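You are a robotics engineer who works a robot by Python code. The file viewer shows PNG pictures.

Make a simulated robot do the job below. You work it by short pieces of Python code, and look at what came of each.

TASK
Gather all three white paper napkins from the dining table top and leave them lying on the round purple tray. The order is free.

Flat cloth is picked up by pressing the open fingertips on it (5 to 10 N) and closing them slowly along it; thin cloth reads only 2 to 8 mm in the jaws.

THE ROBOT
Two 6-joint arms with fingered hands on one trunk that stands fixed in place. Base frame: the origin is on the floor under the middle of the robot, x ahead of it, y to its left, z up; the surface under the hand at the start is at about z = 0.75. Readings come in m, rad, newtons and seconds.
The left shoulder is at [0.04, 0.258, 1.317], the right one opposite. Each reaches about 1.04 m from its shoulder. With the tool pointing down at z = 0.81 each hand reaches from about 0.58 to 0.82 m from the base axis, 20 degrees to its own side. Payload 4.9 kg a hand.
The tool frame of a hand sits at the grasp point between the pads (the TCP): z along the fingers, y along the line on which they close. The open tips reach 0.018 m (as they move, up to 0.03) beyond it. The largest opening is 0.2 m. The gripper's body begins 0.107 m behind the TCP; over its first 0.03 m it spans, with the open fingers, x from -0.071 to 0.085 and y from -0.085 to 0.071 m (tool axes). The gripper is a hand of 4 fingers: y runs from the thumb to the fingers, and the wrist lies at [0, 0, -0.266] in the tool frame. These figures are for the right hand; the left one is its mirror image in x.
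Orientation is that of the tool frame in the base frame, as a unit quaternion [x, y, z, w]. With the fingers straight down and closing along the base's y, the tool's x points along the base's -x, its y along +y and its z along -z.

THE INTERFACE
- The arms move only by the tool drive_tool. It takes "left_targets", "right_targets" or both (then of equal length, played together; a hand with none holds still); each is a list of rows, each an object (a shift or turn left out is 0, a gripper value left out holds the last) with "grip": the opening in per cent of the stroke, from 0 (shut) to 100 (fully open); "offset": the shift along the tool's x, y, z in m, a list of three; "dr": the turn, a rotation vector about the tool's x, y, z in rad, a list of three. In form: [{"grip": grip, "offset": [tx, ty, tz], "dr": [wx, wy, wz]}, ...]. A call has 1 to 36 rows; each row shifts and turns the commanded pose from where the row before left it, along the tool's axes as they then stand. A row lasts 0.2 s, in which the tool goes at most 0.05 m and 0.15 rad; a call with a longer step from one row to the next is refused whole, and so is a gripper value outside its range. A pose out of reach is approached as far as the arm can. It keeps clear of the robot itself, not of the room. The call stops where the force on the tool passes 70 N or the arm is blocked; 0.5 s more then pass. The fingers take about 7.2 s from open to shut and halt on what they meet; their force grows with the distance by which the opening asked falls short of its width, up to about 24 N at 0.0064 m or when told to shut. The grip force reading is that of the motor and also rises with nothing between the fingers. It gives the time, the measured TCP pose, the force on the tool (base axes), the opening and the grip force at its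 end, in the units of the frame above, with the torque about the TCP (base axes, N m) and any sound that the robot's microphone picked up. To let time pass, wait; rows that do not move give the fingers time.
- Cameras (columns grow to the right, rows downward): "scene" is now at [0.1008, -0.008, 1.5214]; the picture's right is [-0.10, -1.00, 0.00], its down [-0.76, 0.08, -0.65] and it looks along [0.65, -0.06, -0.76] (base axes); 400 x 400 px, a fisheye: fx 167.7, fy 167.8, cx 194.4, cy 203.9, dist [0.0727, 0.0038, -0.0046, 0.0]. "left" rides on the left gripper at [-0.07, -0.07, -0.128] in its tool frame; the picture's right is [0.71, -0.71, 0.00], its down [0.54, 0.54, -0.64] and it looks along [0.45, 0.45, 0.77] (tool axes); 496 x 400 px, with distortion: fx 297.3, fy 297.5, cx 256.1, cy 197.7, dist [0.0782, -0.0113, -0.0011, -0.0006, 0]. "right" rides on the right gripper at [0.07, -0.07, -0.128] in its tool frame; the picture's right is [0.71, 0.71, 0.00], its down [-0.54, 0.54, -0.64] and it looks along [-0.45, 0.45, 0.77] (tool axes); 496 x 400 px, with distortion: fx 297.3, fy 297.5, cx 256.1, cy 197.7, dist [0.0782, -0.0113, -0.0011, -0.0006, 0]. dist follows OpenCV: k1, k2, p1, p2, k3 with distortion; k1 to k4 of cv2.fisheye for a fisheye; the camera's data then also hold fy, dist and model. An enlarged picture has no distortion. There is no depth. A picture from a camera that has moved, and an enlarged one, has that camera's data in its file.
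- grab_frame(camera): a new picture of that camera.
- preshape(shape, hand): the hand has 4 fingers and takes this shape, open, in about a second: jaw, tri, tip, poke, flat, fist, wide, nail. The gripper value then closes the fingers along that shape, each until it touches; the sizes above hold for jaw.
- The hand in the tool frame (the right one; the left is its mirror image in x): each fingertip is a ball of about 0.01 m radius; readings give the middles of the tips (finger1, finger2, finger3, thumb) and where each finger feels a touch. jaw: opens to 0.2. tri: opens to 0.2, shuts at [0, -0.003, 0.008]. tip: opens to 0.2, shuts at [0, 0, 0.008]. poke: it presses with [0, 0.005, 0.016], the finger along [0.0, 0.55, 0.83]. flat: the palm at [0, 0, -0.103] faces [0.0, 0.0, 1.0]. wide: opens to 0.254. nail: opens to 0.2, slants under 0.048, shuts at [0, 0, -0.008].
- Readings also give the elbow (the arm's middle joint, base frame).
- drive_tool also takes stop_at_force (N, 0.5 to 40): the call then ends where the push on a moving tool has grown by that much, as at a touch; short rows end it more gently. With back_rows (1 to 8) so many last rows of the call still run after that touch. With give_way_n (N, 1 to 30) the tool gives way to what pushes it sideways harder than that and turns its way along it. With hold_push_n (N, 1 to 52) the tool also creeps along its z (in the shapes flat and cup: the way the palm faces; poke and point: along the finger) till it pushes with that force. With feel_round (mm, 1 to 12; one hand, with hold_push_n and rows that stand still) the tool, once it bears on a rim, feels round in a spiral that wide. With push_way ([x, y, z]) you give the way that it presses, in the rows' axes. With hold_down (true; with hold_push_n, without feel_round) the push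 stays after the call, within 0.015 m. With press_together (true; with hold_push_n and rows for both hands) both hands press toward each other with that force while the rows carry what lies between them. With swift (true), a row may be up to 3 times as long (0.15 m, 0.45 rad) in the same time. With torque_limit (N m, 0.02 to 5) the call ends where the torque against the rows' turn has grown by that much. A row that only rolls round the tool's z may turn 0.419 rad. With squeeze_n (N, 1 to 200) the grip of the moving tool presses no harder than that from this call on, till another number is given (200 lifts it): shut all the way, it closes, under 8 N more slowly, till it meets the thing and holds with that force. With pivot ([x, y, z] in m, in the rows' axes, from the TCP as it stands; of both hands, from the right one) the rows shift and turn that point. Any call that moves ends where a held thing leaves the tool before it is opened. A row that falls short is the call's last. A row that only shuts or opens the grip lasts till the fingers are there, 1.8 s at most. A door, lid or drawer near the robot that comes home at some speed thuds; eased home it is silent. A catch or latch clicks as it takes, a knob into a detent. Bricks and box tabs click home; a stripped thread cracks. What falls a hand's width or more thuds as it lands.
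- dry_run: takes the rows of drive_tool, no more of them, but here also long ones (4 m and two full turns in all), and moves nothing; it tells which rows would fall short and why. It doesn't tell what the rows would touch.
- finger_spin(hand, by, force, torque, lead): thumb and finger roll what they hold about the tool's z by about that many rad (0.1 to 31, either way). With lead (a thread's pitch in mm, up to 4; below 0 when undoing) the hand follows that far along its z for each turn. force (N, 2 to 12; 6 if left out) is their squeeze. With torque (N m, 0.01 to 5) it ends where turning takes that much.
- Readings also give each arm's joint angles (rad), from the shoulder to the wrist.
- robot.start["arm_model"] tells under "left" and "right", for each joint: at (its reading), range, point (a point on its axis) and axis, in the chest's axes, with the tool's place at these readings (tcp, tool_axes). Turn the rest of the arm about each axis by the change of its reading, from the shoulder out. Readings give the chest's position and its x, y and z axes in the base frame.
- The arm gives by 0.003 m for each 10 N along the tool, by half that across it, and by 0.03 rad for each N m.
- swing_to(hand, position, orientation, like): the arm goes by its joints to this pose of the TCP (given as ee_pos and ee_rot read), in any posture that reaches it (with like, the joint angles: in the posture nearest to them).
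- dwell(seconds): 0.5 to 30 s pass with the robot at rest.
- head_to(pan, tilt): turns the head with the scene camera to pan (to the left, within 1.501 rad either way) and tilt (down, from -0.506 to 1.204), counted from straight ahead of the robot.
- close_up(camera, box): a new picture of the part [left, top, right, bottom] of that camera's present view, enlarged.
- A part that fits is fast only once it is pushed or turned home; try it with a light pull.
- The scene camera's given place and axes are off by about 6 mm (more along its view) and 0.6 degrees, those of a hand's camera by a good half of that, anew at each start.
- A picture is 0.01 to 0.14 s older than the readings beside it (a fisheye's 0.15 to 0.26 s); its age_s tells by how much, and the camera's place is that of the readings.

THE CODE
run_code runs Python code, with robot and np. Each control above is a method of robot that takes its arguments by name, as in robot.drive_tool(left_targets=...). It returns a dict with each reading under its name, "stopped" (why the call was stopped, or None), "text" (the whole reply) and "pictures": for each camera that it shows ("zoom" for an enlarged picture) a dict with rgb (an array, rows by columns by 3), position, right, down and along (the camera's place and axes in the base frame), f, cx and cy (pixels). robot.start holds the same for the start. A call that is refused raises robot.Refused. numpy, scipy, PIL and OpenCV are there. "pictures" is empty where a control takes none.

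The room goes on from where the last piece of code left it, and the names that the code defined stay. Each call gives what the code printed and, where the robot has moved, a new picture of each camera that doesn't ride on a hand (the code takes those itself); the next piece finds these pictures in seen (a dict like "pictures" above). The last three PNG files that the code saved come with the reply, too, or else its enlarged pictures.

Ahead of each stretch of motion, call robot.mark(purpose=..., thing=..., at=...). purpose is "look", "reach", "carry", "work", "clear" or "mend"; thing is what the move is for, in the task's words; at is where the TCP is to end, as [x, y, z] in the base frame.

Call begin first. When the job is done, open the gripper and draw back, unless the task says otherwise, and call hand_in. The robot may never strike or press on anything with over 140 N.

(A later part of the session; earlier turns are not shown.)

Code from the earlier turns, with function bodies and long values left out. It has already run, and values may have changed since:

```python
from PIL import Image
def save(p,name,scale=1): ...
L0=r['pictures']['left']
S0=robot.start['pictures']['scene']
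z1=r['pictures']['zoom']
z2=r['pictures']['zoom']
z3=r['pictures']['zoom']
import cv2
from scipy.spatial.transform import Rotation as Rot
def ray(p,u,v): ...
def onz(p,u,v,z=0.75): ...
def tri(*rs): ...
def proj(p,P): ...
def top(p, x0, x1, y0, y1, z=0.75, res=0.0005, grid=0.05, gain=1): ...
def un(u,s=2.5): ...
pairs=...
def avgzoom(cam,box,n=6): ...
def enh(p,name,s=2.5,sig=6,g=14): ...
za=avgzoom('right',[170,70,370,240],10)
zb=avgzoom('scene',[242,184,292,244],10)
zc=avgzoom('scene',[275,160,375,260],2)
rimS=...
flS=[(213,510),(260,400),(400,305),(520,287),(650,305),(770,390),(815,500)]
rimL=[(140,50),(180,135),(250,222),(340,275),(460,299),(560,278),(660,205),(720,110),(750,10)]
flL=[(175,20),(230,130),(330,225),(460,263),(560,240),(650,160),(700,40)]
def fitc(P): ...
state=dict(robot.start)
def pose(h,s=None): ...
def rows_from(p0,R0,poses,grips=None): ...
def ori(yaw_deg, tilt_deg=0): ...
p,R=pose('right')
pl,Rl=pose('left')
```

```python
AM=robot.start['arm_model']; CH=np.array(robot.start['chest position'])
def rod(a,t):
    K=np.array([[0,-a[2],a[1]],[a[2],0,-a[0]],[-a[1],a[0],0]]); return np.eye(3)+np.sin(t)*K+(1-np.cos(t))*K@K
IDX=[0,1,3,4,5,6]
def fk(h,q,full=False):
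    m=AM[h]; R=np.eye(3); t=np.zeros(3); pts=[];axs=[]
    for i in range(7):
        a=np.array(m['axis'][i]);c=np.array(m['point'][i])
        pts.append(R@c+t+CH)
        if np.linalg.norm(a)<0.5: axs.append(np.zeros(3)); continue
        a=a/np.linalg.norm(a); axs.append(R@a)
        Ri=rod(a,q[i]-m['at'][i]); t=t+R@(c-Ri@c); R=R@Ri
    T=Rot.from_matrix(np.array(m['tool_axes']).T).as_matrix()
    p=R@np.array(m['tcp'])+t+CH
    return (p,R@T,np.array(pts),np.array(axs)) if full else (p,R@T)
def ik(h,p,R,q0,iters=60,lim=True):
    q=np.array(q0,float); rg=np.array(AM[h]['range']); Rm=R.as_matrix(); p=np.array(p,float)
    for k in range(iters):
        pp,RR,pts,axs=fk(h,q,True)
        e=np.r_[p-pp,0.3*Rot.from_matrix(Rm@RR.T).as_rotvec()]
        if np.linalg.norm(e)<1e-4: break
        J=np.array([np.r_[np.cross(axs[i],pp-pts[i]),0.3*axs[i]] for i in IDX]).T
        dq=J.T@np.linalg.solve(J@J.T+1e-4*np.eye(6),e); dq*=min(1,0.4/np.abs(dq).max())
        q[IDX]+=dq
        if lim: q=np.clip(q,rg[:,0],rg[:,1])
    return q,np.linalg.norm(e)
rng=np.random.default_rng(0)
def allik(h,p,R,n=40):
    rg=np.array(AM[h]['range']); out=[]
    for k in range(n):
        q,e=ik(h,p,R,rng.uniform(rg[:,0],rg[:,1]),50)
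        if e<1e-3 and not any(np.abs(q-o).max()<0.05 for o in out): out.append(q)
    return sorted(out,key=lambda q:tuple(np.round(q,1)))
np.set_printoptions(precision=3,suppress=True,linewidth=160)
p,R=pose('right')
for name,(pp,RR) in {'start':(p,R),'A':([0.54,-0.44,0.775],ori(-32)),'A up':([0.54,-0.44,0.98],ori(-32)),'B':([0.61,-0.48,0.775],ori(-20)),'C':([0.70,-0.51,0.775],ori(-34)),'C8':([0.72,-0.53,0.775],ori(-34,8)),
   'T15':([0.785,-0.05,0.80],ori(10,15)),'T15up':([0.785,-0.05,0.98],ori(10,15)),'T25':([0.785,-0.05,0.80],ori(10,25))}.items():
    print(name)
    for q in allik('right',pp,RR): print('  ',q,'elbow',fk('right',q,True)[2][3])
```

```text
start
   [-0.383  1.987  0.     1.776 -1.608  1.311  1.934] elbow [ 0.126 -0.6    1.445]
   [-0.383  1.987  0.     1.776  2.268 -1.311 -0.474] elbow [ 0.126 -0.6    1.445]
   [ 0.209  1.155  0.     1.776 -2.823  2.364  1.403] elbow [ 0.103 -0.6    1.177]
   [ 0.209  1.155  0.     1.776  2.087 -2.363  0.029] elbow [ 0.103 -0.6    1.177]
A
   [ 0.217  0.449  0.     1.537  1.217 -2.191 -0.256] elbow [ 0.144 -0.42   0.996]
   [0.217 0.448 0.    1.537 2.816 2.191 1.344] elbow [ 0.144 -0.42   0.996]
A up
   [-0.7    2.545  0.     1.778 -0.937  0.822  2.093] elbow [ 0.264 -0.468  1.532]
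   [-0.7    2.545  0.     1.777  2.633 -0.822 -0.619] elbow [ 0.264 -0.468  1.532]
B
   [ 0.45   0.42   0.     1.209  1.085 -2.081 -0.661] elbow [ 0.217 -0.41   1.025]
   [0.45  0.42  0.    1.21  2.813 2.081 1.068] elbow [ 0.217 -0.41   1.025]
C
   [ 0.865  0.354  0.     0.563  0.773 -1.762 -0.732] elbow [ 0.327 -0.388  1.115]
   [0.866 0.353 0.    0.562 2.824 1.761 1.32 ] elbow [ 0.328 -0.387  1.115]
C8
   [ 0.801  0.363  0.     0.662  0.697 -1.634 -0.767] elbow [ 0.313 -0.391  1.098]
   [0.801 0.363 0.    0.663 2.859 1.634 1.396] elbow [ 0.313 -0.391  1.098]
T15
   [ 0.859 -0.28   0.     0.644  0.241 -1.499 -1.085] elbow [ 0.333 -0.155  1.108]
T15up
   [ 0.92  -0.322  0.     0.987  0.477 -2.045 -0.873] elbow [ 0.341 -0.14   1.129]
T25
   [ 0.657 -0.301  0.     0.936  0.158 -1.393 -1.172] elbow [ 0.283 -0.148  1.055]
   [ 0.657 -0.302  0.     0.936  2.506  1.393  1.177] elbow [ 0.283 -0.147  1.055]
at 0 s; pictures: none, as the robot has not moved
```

```python
qs=np.array(AM['right']['at'])
qA=np.array([0.217,0.449,0,1.537,1.217,-2.191,-0.256])
for z,t in [(0.82,0),(0.85,0),(0.87,0),(0.9,0),(0.9,10),(0.93,15),(0.96,20),(1.0,25)]:
    q,e=ik('right',[0.545,-0.44,z],ori(-32,t),qA)
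    P=np.array([fk('right',qs+(q-qs)*s)[0] for s in np.linspace(0,1,21)])
    a,b=P[0],P[-1]; s=np.clip((P-a)@(b-a)/((b-a)@(b-a)),0,1); dev=np.linalg.norm(P-(a+s[:,None]*(b-a)),axis=1)
    print(z,t,q,round(e,4),'dev',dev.max().round(3),'zmin',P[:,2].min().round(3))
q,e=ik('right',[0.545,-0.44,0.9],ori(-32,10),qA)
for s in np.linspace(0,1,11):
    pp,RR,pts,_=fk('right',qs+(q-qs)*s,True); print(round(s,1),pp,'z',RR[:,2],'wrist',pts[5])
ql=np.array(AM['left']['at']); pl,Rl=pose('left')
from scipy.spatial.transform import Slerp
for tgt,RT in [([0.74,0.38,1.03],ori(0,10)),([0.70,0.42,1.0],ori(5,10))]:
    sl=Slerp([0,1],Rot.concatenate([Rl,RT])); q=ql.copy()
    for s in np.linspace(0,1,6):
        q,e=ik('left',pl+(np.array(tgt)-pl)*s,sl(s),q); print(q,round(e,4))
    print(robot.dry_run(left_targets=rows_from(pl,Rl,[(tgt,RT)]))['text'])
zd=avgzoom('scene',[130,60,330,230],1); save(zd,'zd.png',2.5)
ze=avgzoom('right',[20,90,200,290],4); ze['rgb']=np.clip(ze['rgbf']*1.8,0,255).astype(np.uint8); save(ze,'ze.png',2)
```

```text
0.82 0 [ 0.253  0.478  0.     1.598  1.352 -2.344 -0.129] 0.0 dev 0.3 zmin 0.82
0.85 0 [ 0.274  0.502  0.     1.641  1.464 -2.455 -0.026] 0.0 dev 0.307 zmin 0.85
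0.87 0 [ 0.292  0.518  0.     1.667  1.547 -2.536  0.052] 0.0 dev 0.312 zmin 0.87
0.9 0 [ 0.322  0.539  0.     1.701  1.693 -2.675  0.188] 0.0 dev 0.319 zmin 0.898
0.9 10 [ 0.208  0.564  0.     1.852  1.408 -2.402  0.019] 0.0 dev 0.296 zmin 0.9
0.93 15 [ 0.189  0.601  0.     1.948  1.389 -2.389  0.052] 0.0 dev 0.297 zmin 0.93
0.96 20 [ 0.174  0.638  0.     2.035  1.364 -2.374  0.081] 0.0001 dev 0.296 zmin 0.96
1.0 25 [ 0.184  0.683  0.     2.119  1.376 -2.397  0.138] 0.0 dev 0.286 zmin 1.0
0.0 [ 0.486 -0.554  1.013] z [ 0.  0. -1.] wrist [ 0.486 -0.554  1.278]
0.1 [ 0.562 -0.486  1.026] z [ 0.335  0.305 -0.891] wrist [ 0.473 -0.567  1.263]
0.2 [ 0.638 -0.455  1.083] z [ 0.655  0.443 -0.611] wrist [ 0.464 -0.573  1.246]
0.3 [ 0.694 -0.478  1.151] z [ 0.889  0.357 -0.287] wrist [ 0.458 -0.573  1.227]
0.4 [ 0.719 -0.542  1.19 ] z [ 0.994  0.09  -0.066] wrist [ 0.455 -0.566  1.208]
0.5 [ 0.715 -0.616  1.179] z [ 0.971 -0.234 -0.043] wrist [ 0.457 -0.554  1.191]
0.6 [ 0.689 -0.661  1.119] z [ 0.855 -0.473 -0.213] wrist [ 0.462 -0.535  1.176]
0.7 [ 0.652 -0.656  1.035] z [ 0.685 -0.543 -0.486] wrist [ 0.47  -0.512  1.165]
0.8 [ 0.612 -0.602  0.96 ] z [ 0.493 -0.448 -0.746] wrist [ 0.481 -0.483  1.158]
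0.9 [ 0.574 -0.522  0.914] z [ 0.305 -0.267 -0.914] wrist [ 0.493 -0.451  1.157]
1.0 [ 0.545 -0.44   0.9  ] z [ 0.147 -0.092 -0.985] wrist [ 0.506 -0.416  1.162]
[ 1.208 -0.401  0.     0.643  0.757 -2.395  2.301] 0.0078
[ 1.053 -0.322  0.     0.942  0.894 -2.605  2.432] 0.0
[ 0.972 -0.206  0.     1.109  1.03  -2.712  2.526] 0.0
[ 0.923 -0.069  0.     1.206  1.139 -2.734  2.575] 0.0
[ 0.893  0.081  0.     1.247  1.195 -2.67   2.565] 0.0
[ 0.878  0.231  0.     1.239  1.207 -2.543  2.508] 0.0001
every row is in reach
left fingertips at the last pose, as now bent (base frame): [[0.851, 0.38, 1.04], [0.743, 0.49, 1.021], [0.634, 0.38, 1.002], [0.742, 0.27, 1.021]]
[ 1.208 -0.401  0.     0.643  0.757 -2.395  2.301] 0.0078
[ 1.01  -0.32   0.     1.006  0.922 -2.657  2.474] 0.0
[ 0.903 -0.192  0.     1.208  1.103 -2.802  2.614] 0.0
[ 0.832 -0.031  0.     1.327  1.248 -2.833  2.695] 0.0
[ 0.779  0.15   0.     1.382  1.304 -2.729  2.677] 0.0
[ 0.738  0.335  0.     1.379  1.31  -2.549  2.605] 0.0
every row is in reach
left fingertips at the last pose, as now bent (base frame): [[0.811, 0.429, 1.01], [0.693, 0.53, 0.991], [0.595, 0.411, 0.972], [0.712, 0.31, 0.991]]
at 0 s; pictures: scene, zd.png, ze.png
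```

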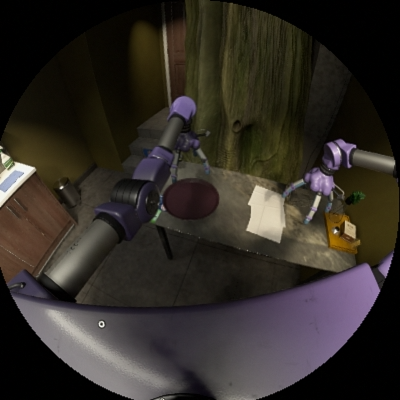

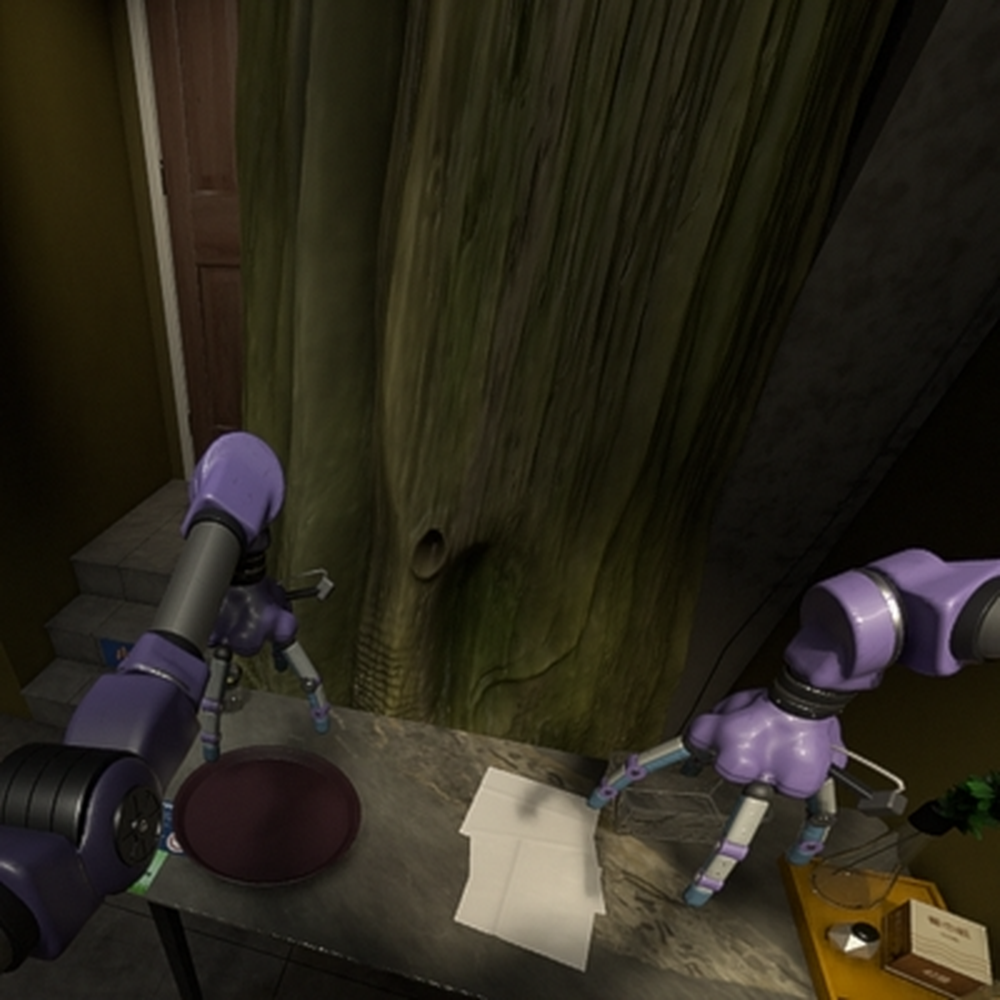

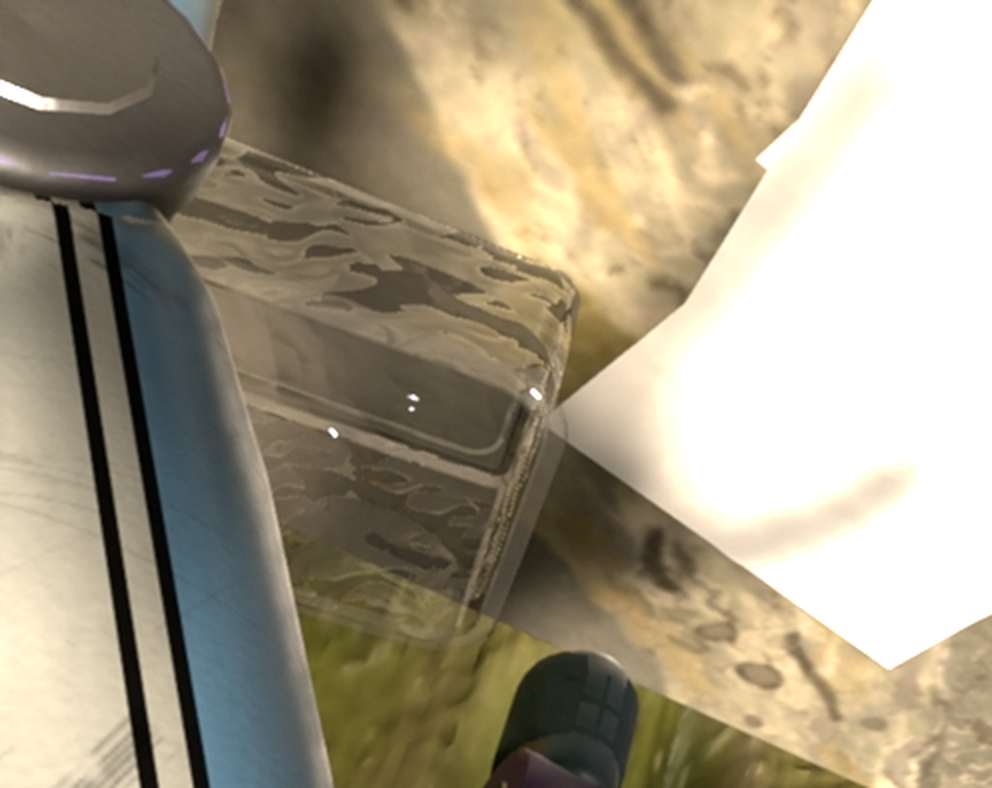

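```python
print('box top far-left',tri(ray(z1,un(665),un(183)),ray(ze,un(470,2),un(648,2))))
def upd(r,show=True):
    global state
    state=dict(state); state.update({k:v for k,v in r.items() if k!='pictures'})
    if show:
        print('t',r.get('time_s'),'stopped',r.get('stopped'))
        for k in ('right_ee_pos','right_ee_rot','right_ft_force','right_gripper_width','right_gripper_force','right_fingertips','right_joint angles'):
            print('  ',k,r.get(k))
    return r
ZT=0.762
cA=[onz(z3,un(u),un(v),ZT) for u,v in [(1082,456),(798,25),(343,452)]]
cAs=[onz(z1,un(u),un(v),ZT) for u,v in [(175,698),(576,857),(627,541)]]
print(cA,cAs)
P1=np.array([0.56,-0.45,1.0]);R1=ori(-32,28)
q1,e=ik('right',P1,R1,qA); print(q1,e)
robot.mark(purpose='reach',thing='top white paper napkin',at=[0.54,-0.44,0.78])
try:
    r=upd(robot.swing_to(hand='right',position=P1.tolist(),orientation=R1.as_quat().tolist(),like=q1.tolist()))
    print(r['text'])
except robot.Refused as ex: print('refused',ex)
```

```text
box top far-left (array([ 0.781, -0.676,  0.86 ]), [np.float64(0.005278095211494957), np.float64(0.0052780952114951755)])
[array([ 0.528, -0.33 ,  0.762]), array([ 0.425, -0.495,  0.762]), array([ 0.603, -0.608,  0.762])] [array([ 0.533, -0.332,  0.762]), array([ 0.426, -0.498,  0.762]), array([ 0.606, -0.614,  0.762])]
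[ 0.183  0.677  0.     2.099  1.26  -2.299  0.048] 2.266414439954359e-06
t 7.0 stopped None
   right_ee_pos [0.5602, -0.4503, 1.0006]
   right_ee_rot [0.267, 0.932, -0.066, 0.235]
   right_ft_force [1.1, -0.7, 1.0]
   right_gripper_width 0.1999
   right_gripper_force 0.1
   right_fingertips [[0.1096, -0.0008, 0.008], [0.0004, 0.1096, 0.0078], [-0.1098, 0.0, 0.0079], [0.0001, -0.1096, 0.0083]]
   right_joint angles [0.18, 0.681, 0.0, 2.103, 1.255, -2.29, 0.045]
time_s: 7.0
left_ee_pos: [0.7362, -0.026, 1.0493]
left_ee_rot: [0.256, 0.967, 0.0, 0.0]
left_ft_force: [0.6, -0.6, 0.7]
left_moment: [-0.02, -0.03, 0.0]
left_gripper_width: 0.1998
left_gripper_force: 0.0
left_shape: jaw
left_fingertips: [[-0.1106, -0.0008, 0.0077], [0.0005, 0.1097, 0.0083], [0.1095, -0.0005, 0.0079], [-0.0001, -0.1094, 0.0087]]
left_joint angles: [1.213, -0.41, 0.0, 0.635, 0.756, -2.389, 2.297]
left_elbow: [0.3734, 0.1096, 1.2277]
right_ee_pos: [0.5602, -0.4503, 1.0006]
right_ee_rot: [0.267, 0.932, -0.066, 0.235]
right_ft_force: [1.1, -0.7, 1.0]
right_moment: [0.0, -0.03, 0.0]
right_gripper_width: 0.1999
right_gripper_force: 0.1
right_shape: jaw
right_fingertips: [[0.1096, -0.0008, 0.008], [0.0004, 0.1096, 0.0078], [-0.1098, 0.0, 0.0079], [0.0001, -0.1096, 0.0083]]
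right_joint angles: [0.18, 0.681, 0.0, 2.103, 1.255, -2.29, 0.045]
right_elbow: [0.1233, -0.4931, 1.0382]
chest position: [-0.0004, -0.0002, 1.3173]
chest axes: [[1.0, 0.0, 0.0], [0.0, 1.0, 0.0], [0.0, 0.0, 1.0]]
head pan, tilt: [-0.099, 0.866]
at 7 s; pictures: scene
```

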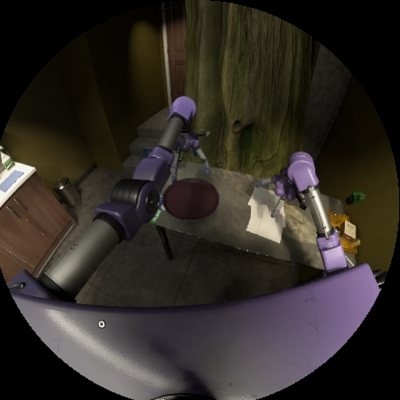

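```python
r=upd(robot.preshape(shape='tip',hand='right'))
R1p=robot.grab_frame(camera='right')['pictures']['right']; save(R1p,'R1.png',2)
z=avgzoom('scene',[230,150,340,260],1); save(z,'z.png',2.5)
```

```text
t 7.9 stopped None
   right_ee_pos [0.5602, -0.4504, 1.0006]
   right_ee_rot [0.268, 0.932, -0.067, 0.235]
   right_ft_force [-0.6, -0.5, -0.9]
   right_gripper_width 0.1999
   right_gripper_force 0.1
   right_fingertips [[0.143, 0.0008, -0.0094], [0.0004, 0.1096, 0.0078], [-0.1417, -0.0003, -0.0099], [0.0001, -0.1096, 0.0083]]
   right_joint angles [0.178, 0.681, 0.0, 2.103, 1.255, -2.29, 0.047]
at 8 s; pictures: scene, R1.png, z.png
```

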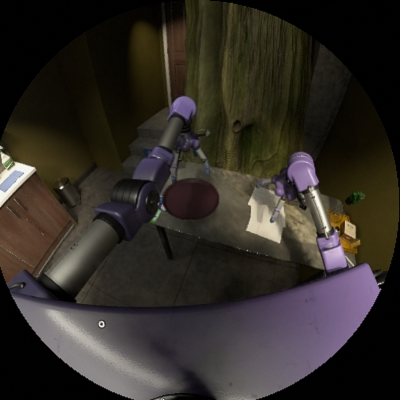

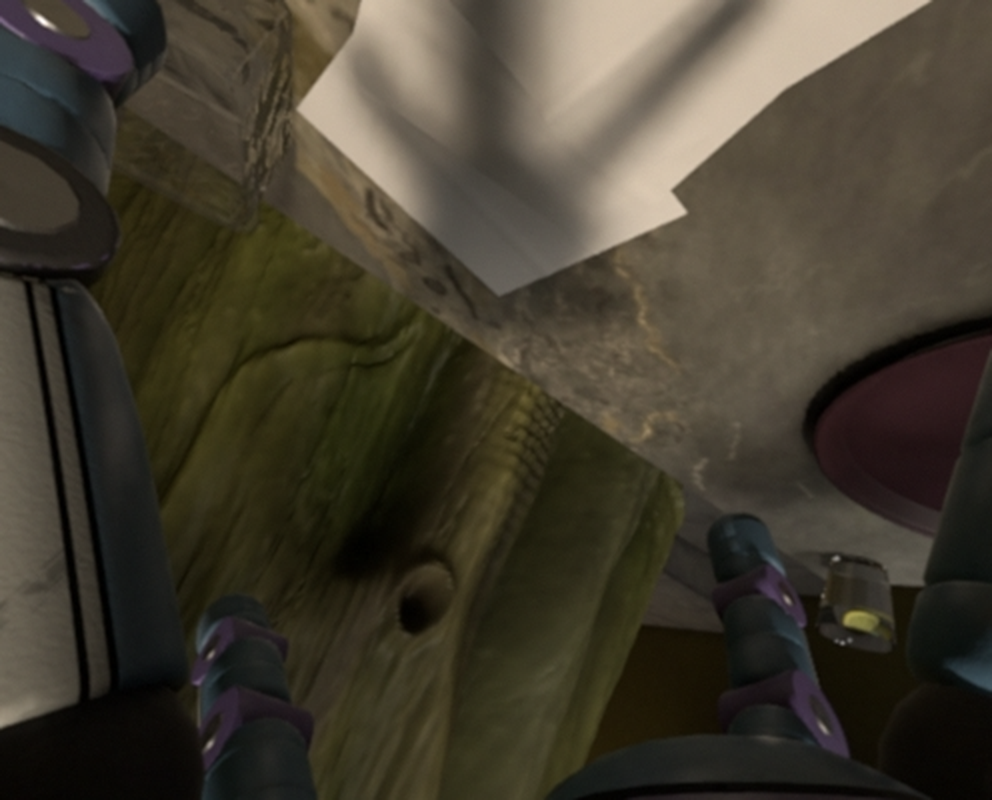

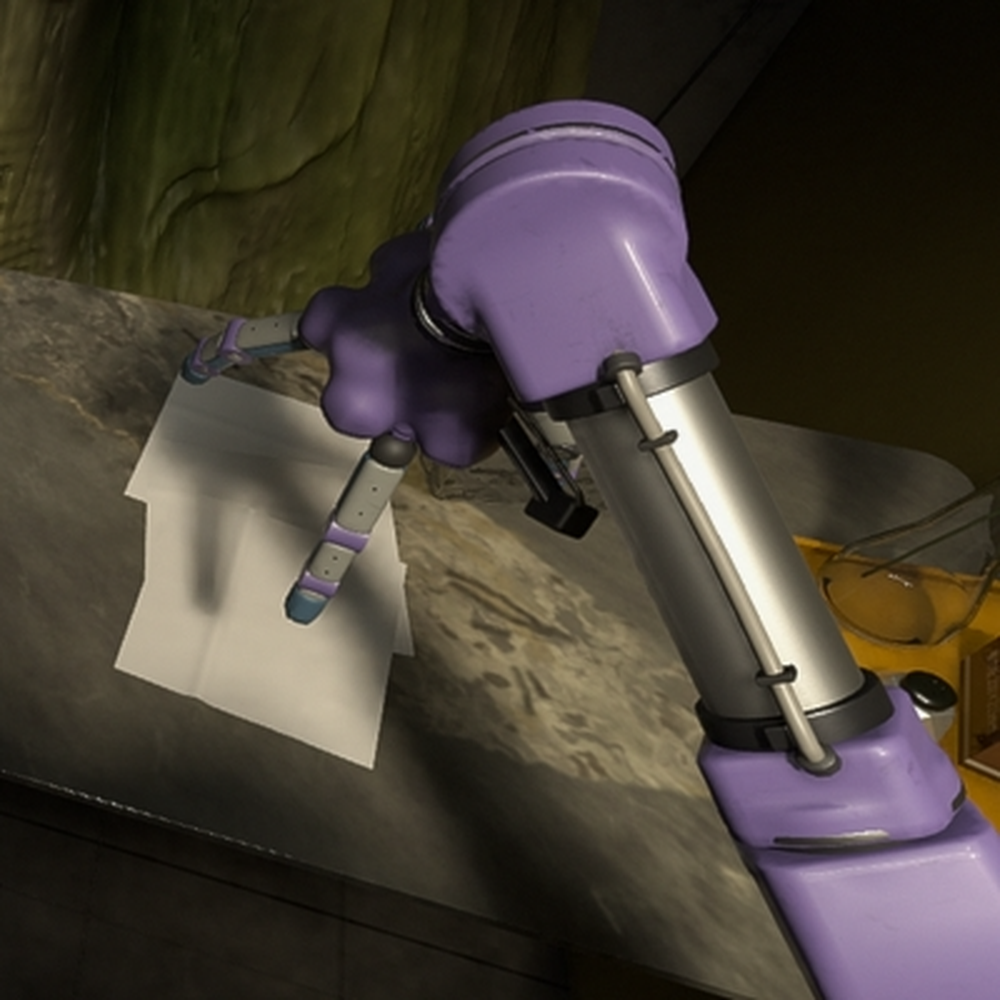

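```python
def ease(n): 
    t=np.arange(1,n+1)/n; return t*t*(3-2*t)
def line(p0,R0,p1,R1,n,rs=1.0):
    sl=Slerp([0,1],Rot.concatenate([R0,R1])); return [(np.array(p0)+(np.array(p1)-np.array(p0))*s,sl(min(1,s*rs))) for s in ease(n)]
def chk(h,poses,show=True):
    q=np.array(state[h+'_joint angles']); Q=[];E=[]
    for pp,RR in poses:
        q,e=ik(h,pp,RR,q); Q.append(q);E.append(e)
    Q=np.array(Q)
    if show: print(h,'err',round(max(E),4),'min',Q.min(0),'max',Q.max(0),'step',np.abs(np.diff(Q,axis=0)).max().round(3))
    return Q,E
uA=np.array([0.846,-0.533]);vA=np.array([-0.533,-0.846]);oA=np.array([0.53,-0.331])
gA=oA+0.062*uA+0.09*vA; print(gA)
p,R=pose('right'); pl,Rl=pose('left')
n=22
PR=line(p,R,[*gA,0.805],ori(-32.2),n); PL=line(pl,Rl,[0.74,0.38,1.03],ori(0,10),n)
chk('right',PR);chk('left',PL)
rr=rows_from(p,R,PR,np.linspace(100,40,n+1)[1:]); rl=rows_from(pl,Rl,PL)
d=robot.dry_run(right_targets=rr,left_targets=rl)['text'];print(d)
if d.startswith('every row'):
    robot.mark(purpose='reach',thing='top white paper napkin',at=[*map(float,gA),0.78])
    r=upd(robot.drive_tool(right_targets=rr,left_targets=rl)); print(r['left_ee_pos'])
    R2p=robot.grab_frame(camera='right')['pictures']['right']; save(R2p,'R2.png',2)
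    z=avgzoom('scene',[230,170,310,250],1); save(z,'z.png',2.5)
```

```text
[ 0.534 -0.44 ]
right err 0.0001 min [ 0.166  0.485  0.     1.609  1.255 -2.299 -0.156] max [ 0.213  0.679  0.     2.1    1.326 -2.291  0.046] step 0.035
left err 0.0058 min [ 0.878 -0.401  0.     0.656  0.762 -2.737  2.306] max [ 1.201  0.231  0.     1.25   1.207 -2.404  2.578] step 0.062
every row is in reach
left fingertips at the last pose, as now bent (base frame): [[0.851, 0.38, 1.04], [0.743, 0.49, 1.021], [0.634, 0.38, 1.002], [0.742, 0.27, 1.022]]
right fingertips at the last pose, as now bent (base frame): [[0.412, -0.363, 0.815], [0.591, -0.347, 0.796], [0.654, -0.515, 0.814], [0.475, -0.533, 0.797]]
t 12.8 stopped None
   right_ee_pos [0.5323, -0.4384, 0.805]
   right_ee_rot [0.277, 0.961, -0.002, 0.0]
   right_ft_force [-0.1, 0.0, 0.7]
   right_gripper_width 0.0793
   right_gripper_force 0.0
   right_fingertips [[0.1435, 0.0004, -0.0115], [-0.0001, 0.0446, 0.0056], [-0.1425, 0.0001, -0.0093], [0.0007, -0.0479, 0.0071]]
   right_joint angles [0.209, 0.483, 0.0, 1.616, 1.326, -2.299, -0.148]
[0.742, 0.3803, 1.0295]
at 13 s; pictures: scene, R2.png, z.png
```

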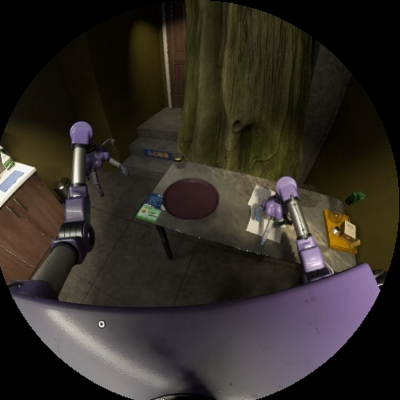

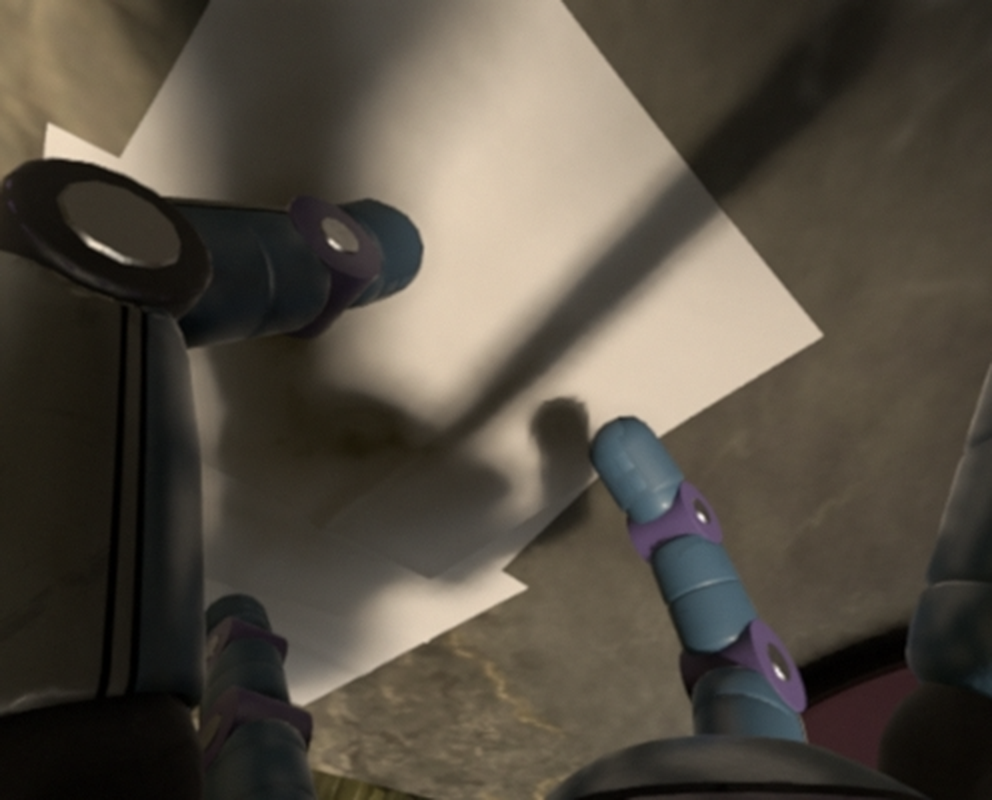

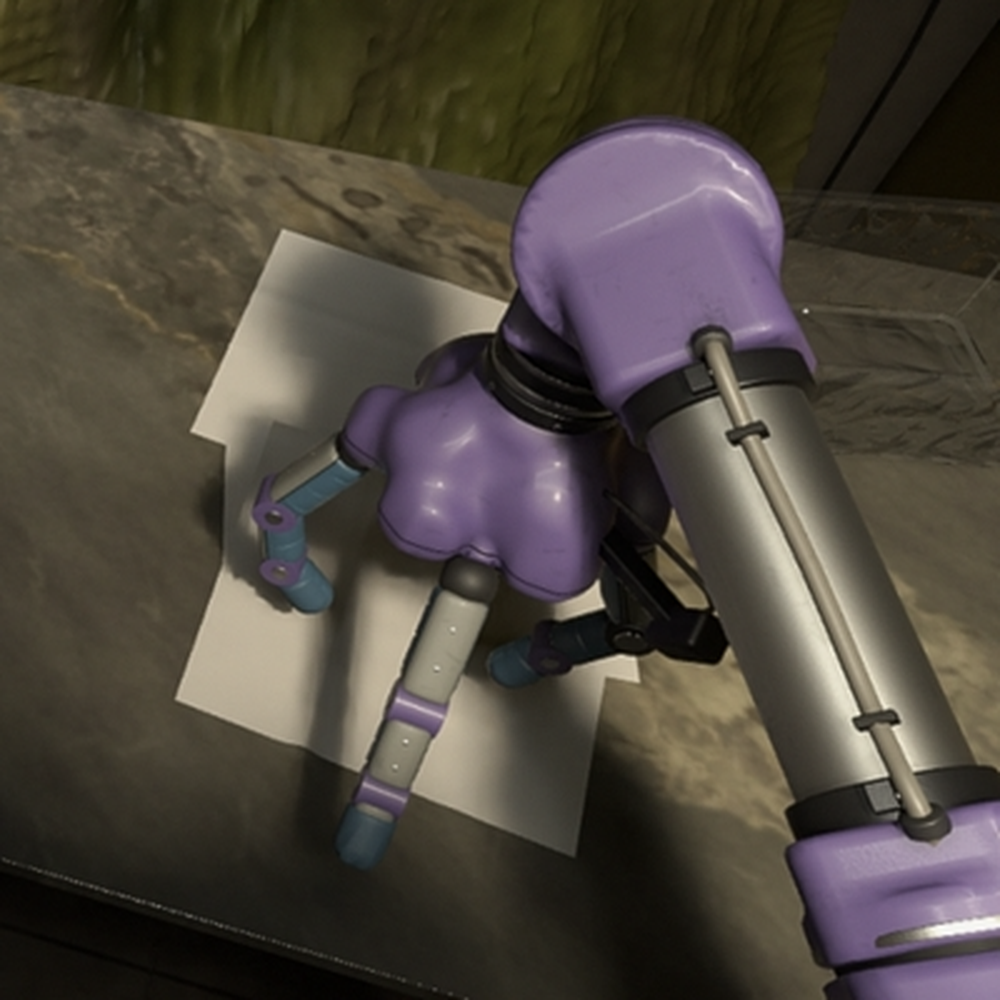

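```python
for a,b in [((1082,456),(823,336)),((483,251),(49,122)),((759,744),(527,588))]:
    print(tri(ray(z3,un(a[0]),un(a[1])),ray(R2p,un(b[0],2),un(b[1],2))))
r=upd(robot.drive_tool(right_targets=[{'offset':[0,0,0.004]}]*3+[{'offset':[0,0,0.002]}]*16,stop_at_force=3))
print(r['text'])
```

```text
(array([ 0.529, -0.33 ,  0.761]), [np.float64(0.0006027300779922309), np.float64(0.0006027300779920023)])
(array([ 0.517, -0.572,  0.755]), [np.float64(7.294591049551324e-05), np.float64(7.29459104956684e-05)])
(array([ 0.707, -0.391,  0.758]), [np.float64(0.0003377633657461939), np.float64(0.0003377633657461787)])
t 16.8 stopped stopped in row 17 (right hand): the force on the tool changed by as much as was asked; the commanded pose now lies on the row's line, as far along as the tool got
   right_ee_pos [0.5322, -0.4401, 0.7707]
   right_ee_rot [0.276, 0.961, -0.001, 0.0]
   right_ft_force [0.0, 1.0, 3.0]
   right_gripper_width 0.0785
   right_gripper_force 0.1
   right_fingertips [[0.1463, -0.0001, -0.0131], [0.0, 0.0491, 0.0071], [-0.146, 0.0002, -0.0127], [0.0009, -0.0499, 0.008]]
   right_joint angles [0.194, 0.456, 0.0, 1.553, 1.216, -2.176, -0.255]
time_s: 16.8
left_ee_pos: [0.742, 0.3801, 1.0295]
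left_ee_rot: [0.0, 0.996, 0.001, 0.085]
left_ft_force: [0.4, -0.1, -0.3]
left_moment: [-0.01, -0.04, 0.0]
left_gripper_width: 0.1998
left_gripper_force: 0.0
left_shape: jaw
left_fingertips: [[-0.1106, -0.0008, 0.0077], [0.0005, 0.1097, 0.0083], [0.1095, -0.0005, 0.0079], [-0.0001, -0.1094, 0.0087]]
left_joint angles: [0.887, 0.227, 0.0, 1.223, 1.196, -2.538, 2.501]
left_elbow: [0.342, 0.3415, 1.1124]
right_ee_pos: [0.5322, -0.4401, 0.7707]
right_ee_rot: [0.276, 0.961, -0.001, 0.0]
right_ft_force: [0.0, 1.0, 3.0]
right_moment: [0.08, -0.03, 0.04]
right_gripper_width: 0.0785
right_gripper_force: 0.1
right_shape: tip
right_fingertips: [[0.1463, -0.0001, -0.0131], [0.0, 0.0491, 0.0071], [-0.146, 0.0002, -0.0127], [0.0009, -0.0499, 0.008]]
right_joint angles: [0.194, 0.456, 0.0, 1.553, 1.216, -2.176, -0.255]
right_elbow: [0.1358, -0.4233, 0.9973]
right joints allow a turn about the tool's z of: [3.142, -2.618]
chest position: [-0.0004, -0.0002, 1.3173]
chest axes: [[1.0, 0.0, 0.0], [0.0, 1.0, 0.0], [0.0, 0.0, 1.0]]
head pan, tilt: [-0.099, 0.866]
stopped in row 17 (right hand): the force on the tool changed by as much as was asked; the commanded pose now lies on the row's line, as far along as the tool got
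at 17 s; pictures: scene
```

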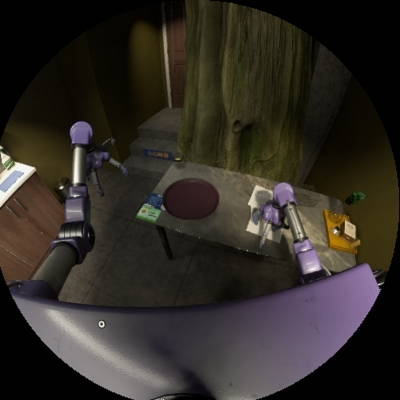

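```python
rows=[{}]*4+[{'grip':float(g)} for g in np.linspace(40,0,21)[1:]]+[{}]*2
r=upd(robot.drive_tool(right_targets=rows,hold_push_n=7))
print('\n'.join(l for l in r['text'].split('\n') if not l.startswith('left')))
Rp=robot.grab_frame(camera='right')['pictures']['right']; save(Rp,'R2.png',2)
z=avgzoom('scene',[230,170,310,250],1); save(z,'z.png',2.5)
```

```text
t 18.8 stopped stopped in row 5 (right hand): the held thing left the tool; the commanded pose is now the measured one
   right_ee_pos [0.5336, -0.4396, 0.7695]
   right_ee_rot [0.276, 0.961, -0.003, 0.0]
   right_ft_force [0.4, 0.4, 8.5]
   right_gripper_width 0.0756
   right_gripper_force 0.0
   right_fingertips [[0.1422, 0.0, -0.0107], [0.0001, 0.0451, 0.0063], [-0.146, 0.0002, -0.0127], [0.0005, -0.0467, 0.0076]]
   right_joint angles [0.194, 0.452, 0.0, 1.55, 1.208, -2.175, -0.258]
time_s: 18.8
right_ee_pos: [0.5336, -0.4396, 0.7695]
right_ee_rot: [0.276, 0.961, -0.003, 0.0]
right_ft_force: [0.4, 0.4, 8.5]
right_mean force: [-0.44, 0.11, 4.08]
right_moment: [-0.1, 0.09, 0.05]
right_gripper_width: 0.0756
right_gripper_force: 0.0
right_shape: tip
right_fingertips: [[0.1422, 0.0, -0.0107], [0.0001, 0.0451, 0.0063], [-0.146, 0.0002, -0.0127], [0.0005, -0.0467, 0.0076]]
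right_joint angles: [0.194, 0.452, 0.0, 1.55, 1.208, -2.175, -0.258]
right_elbow: [0.1361, -0.4198, 0.9915]
right joints allow a turn about the tool's z of: [3.142, -2.618]
chest position: [-0.0007, 0.0001, 1.3173]
chest axes: [[1.0, 0.0, 0.0002], [0.0, 1.0, -0.0002], [-0.0002, 0.0002, 1.0]]
head pan, tilt: [-0.099, 0.866]
stopped in row 5 (right hand): the held thing left the tool; the commanded pose is now the measured one
at 19 s; pictures: scene, R2.png, z.png
```

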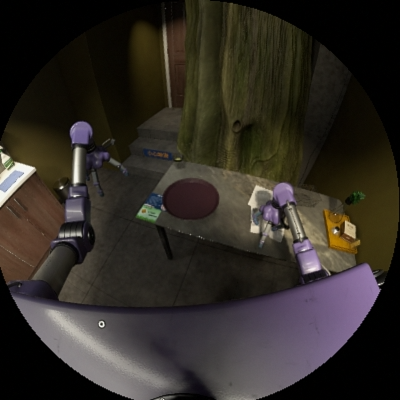

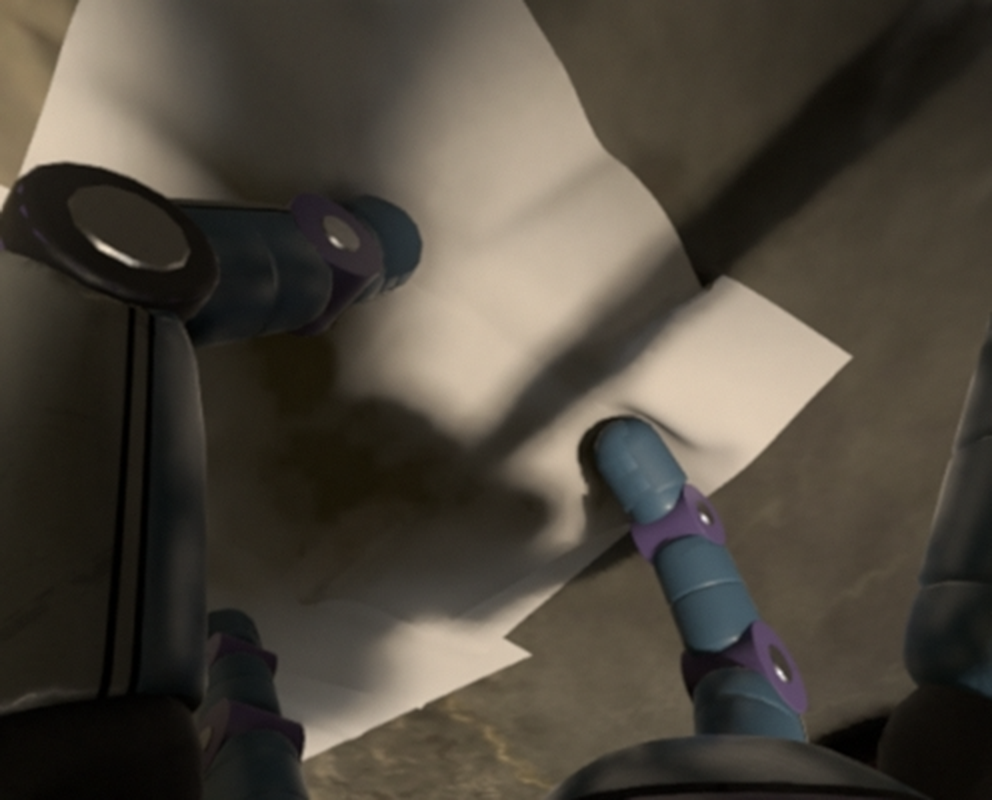

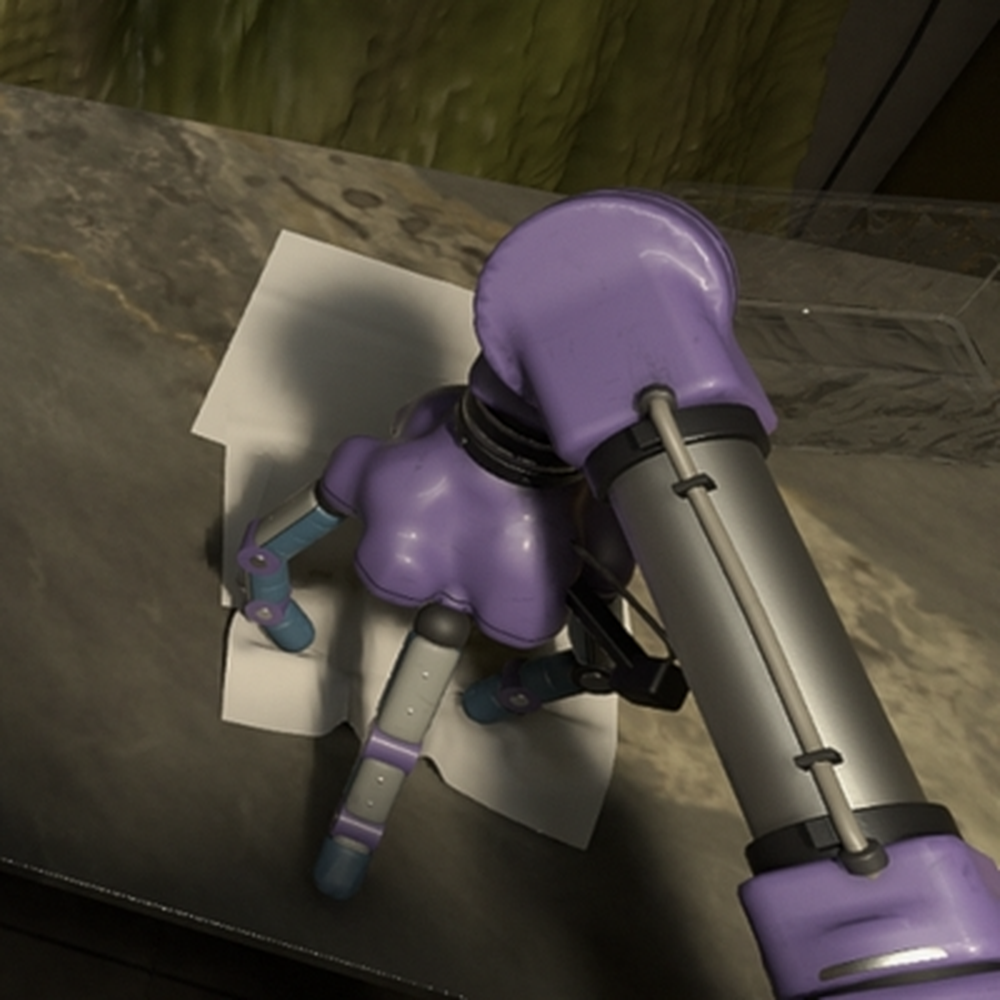

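```python
def look(box=[230,170,310,250]):
    global Rp,z
    Rp=robot.grab_frame(camera='right')['pictures']['right']; save(Rp,'R2.png',2)
    z=avgzoom('scene',box,1); save(z,'z.png',2.5)
def rt(r): print('\n'.join(l for l in r['text'].split('\n') if not l.startswith(('left','chest','head'))))
rows=[{'grip':float(g)} for g in np.linspace(36,0,13)[1:]]+[{}]*2
r=upd(robot.drive_tool(right_targets=rows,hold_push_n=7),False); rt(r)
look()
```

```text
time_s: 27.7
right_ee_pos: [0.5324, -0.4398, 0.7647]
right_ee_rot: [0.276, 0.961, -0.002, -0.001]
right_ft_force: [-0.6, -0.1, 5.6]
right_mean force: [-0.67, 0.0, 7.09]
right_moment: [-0.05, 0.01, -0.04]
right_gripper_width: 0.0193
right_gripper_force: 24.3
right_shape: tip
right_fingertips: [[0.1165, -0.0001, 0.0055], [-0.0005, 0.0074, 0.0017], [-0.1195, -0.0001, 0.0045], [0.0005, -0.01, 0.0029]]
right_touch: [[0.1162, 0.0003, 0.014], -, -, -]
right_joint angles: [0.194, 0.449, 0.0, 1.543, 1.197, -2.161, -0.271]
right_elbow: [0.1368, -0.4188, 0.9928]
right joints allow a turn about the tool's z of: [3.142, -2.618]
at 29 s; pictures: scene, R2.png, z.png
```

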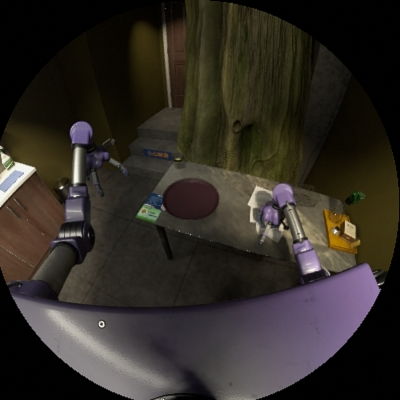

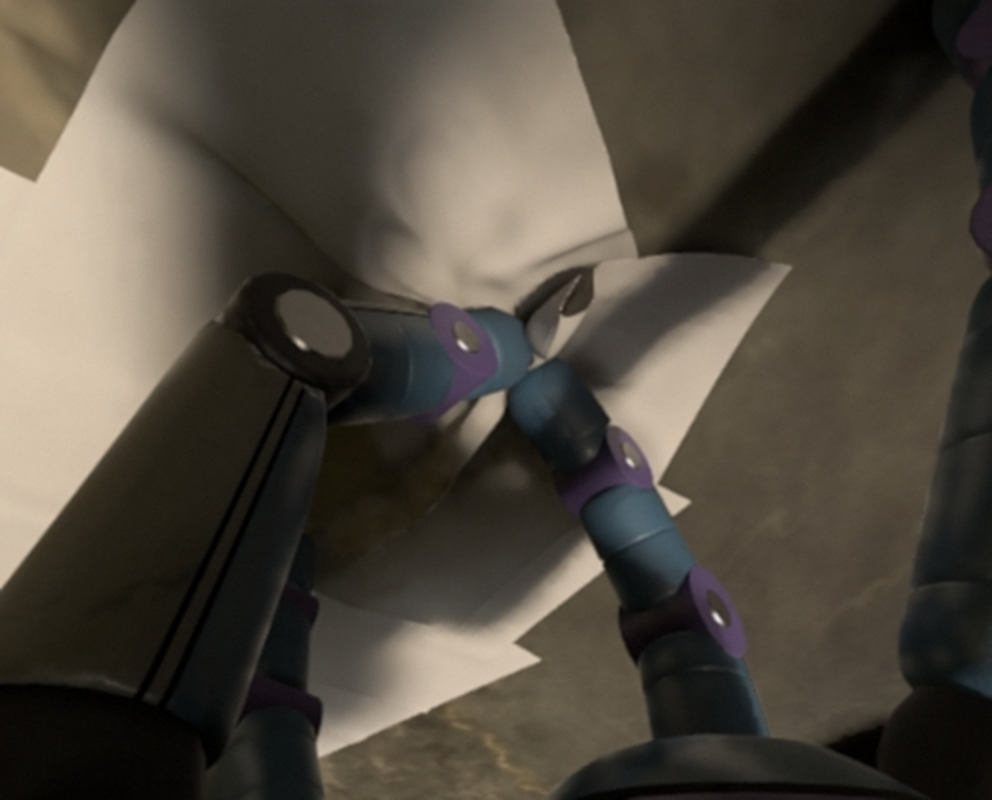

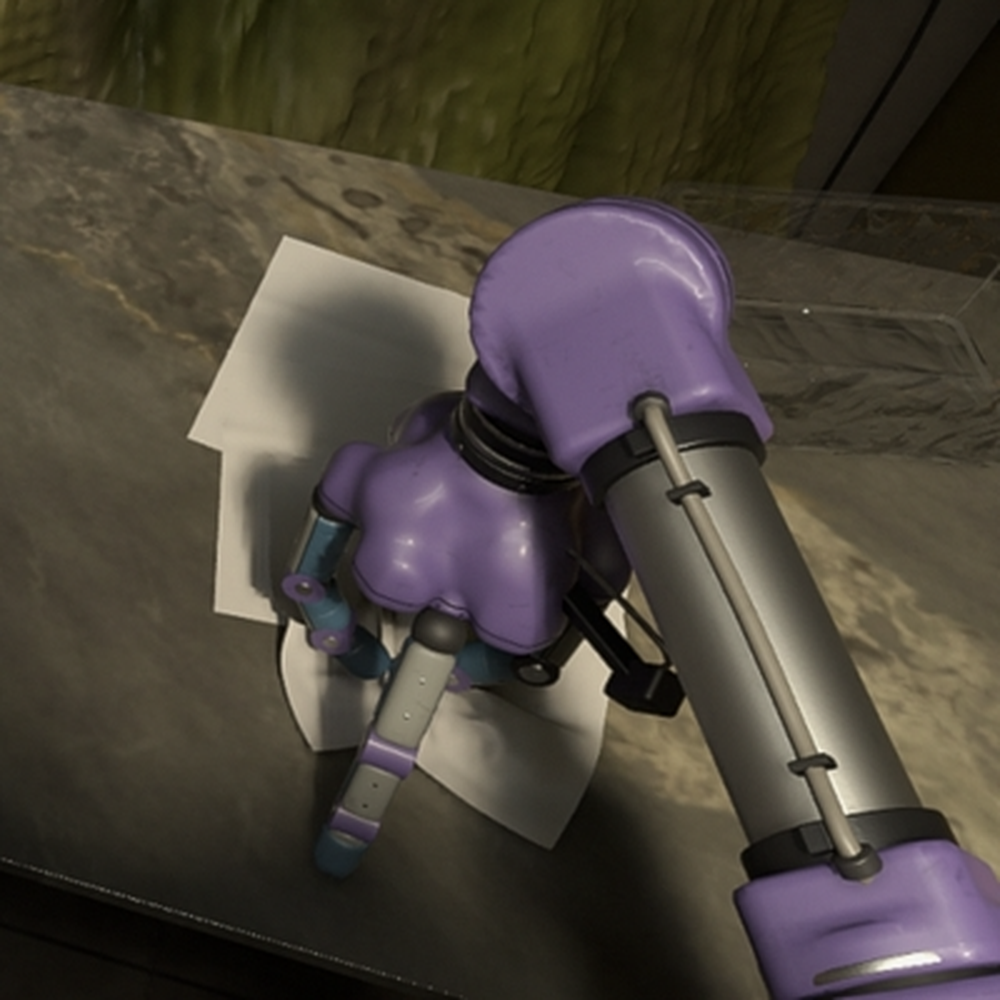

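```python
p,R=pose('right')
def bez(ps,n,R0,R1,rdelay=0.0):
    from math import comb
    ps=np.array(ps,float);k=len(ps)-1; sl=Slerp([0,1],Rot.concatenate([R0,R1]))
    return [(sum(comb(k,i)*s**i*(1-s)**(k-i)*ps[i] for i in range(k+1)),sl(float(np.clip((s-rdelay)/(1-rdelay),0,1)))) for s in ease(n)]
PR=bez([p,p+[0.01,-0.005,0.10],[0.60,-0.43,0.96]],12,R,ori(-28,6),0.2)
chk('right',PR)
robot.mark(purpose='carry',thing='top white paper napkin',at=[0.76,-0.05,0.81])
r=upd(robot.drive_tool(right_targets=rows_from(p,R,PR)),False); rt(r)
look([220,150,320,250])
```

```text
right err 0.0001 min [ 0.195  0.448  0.     1.548  1.208 -2.816 -0.26 ] max [ 0.481  0.498  0.     1.684  1.666 -2.176  0.192] step 0.078
time_s: 32.3
right_ee_pos: [0.6011, -0.4318, 0.9582]
right_ee_rot: [0.24, 0.969, -0.01, 0.05]
right_ft_force: [0.6, 0.5, 0.3]
right_moment: [-0.02, 0.0, -0.02]
right_gripper_width: 0.0186
right_gripper_force: 24.2
right_shape: tip
right_fingertips: [[0.1161, -0.0006, 0.0056], [-0.0005, 0.0074, 0.0017], [-0.116, 0.0005, 0.0054], [-0.0003, -0.0111, 0.0035]]
right_joint angles: [0.48, 0.452, 0.0, 1.667, 1.662, -2.8, 0.178]
right_elbow: [0.2253, -0.4212, 1.0313]
right joints allow a turn about the tool's z of: [2.793, -3.142]
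at 34 s; pictures: scene, R2.png, z.png
```

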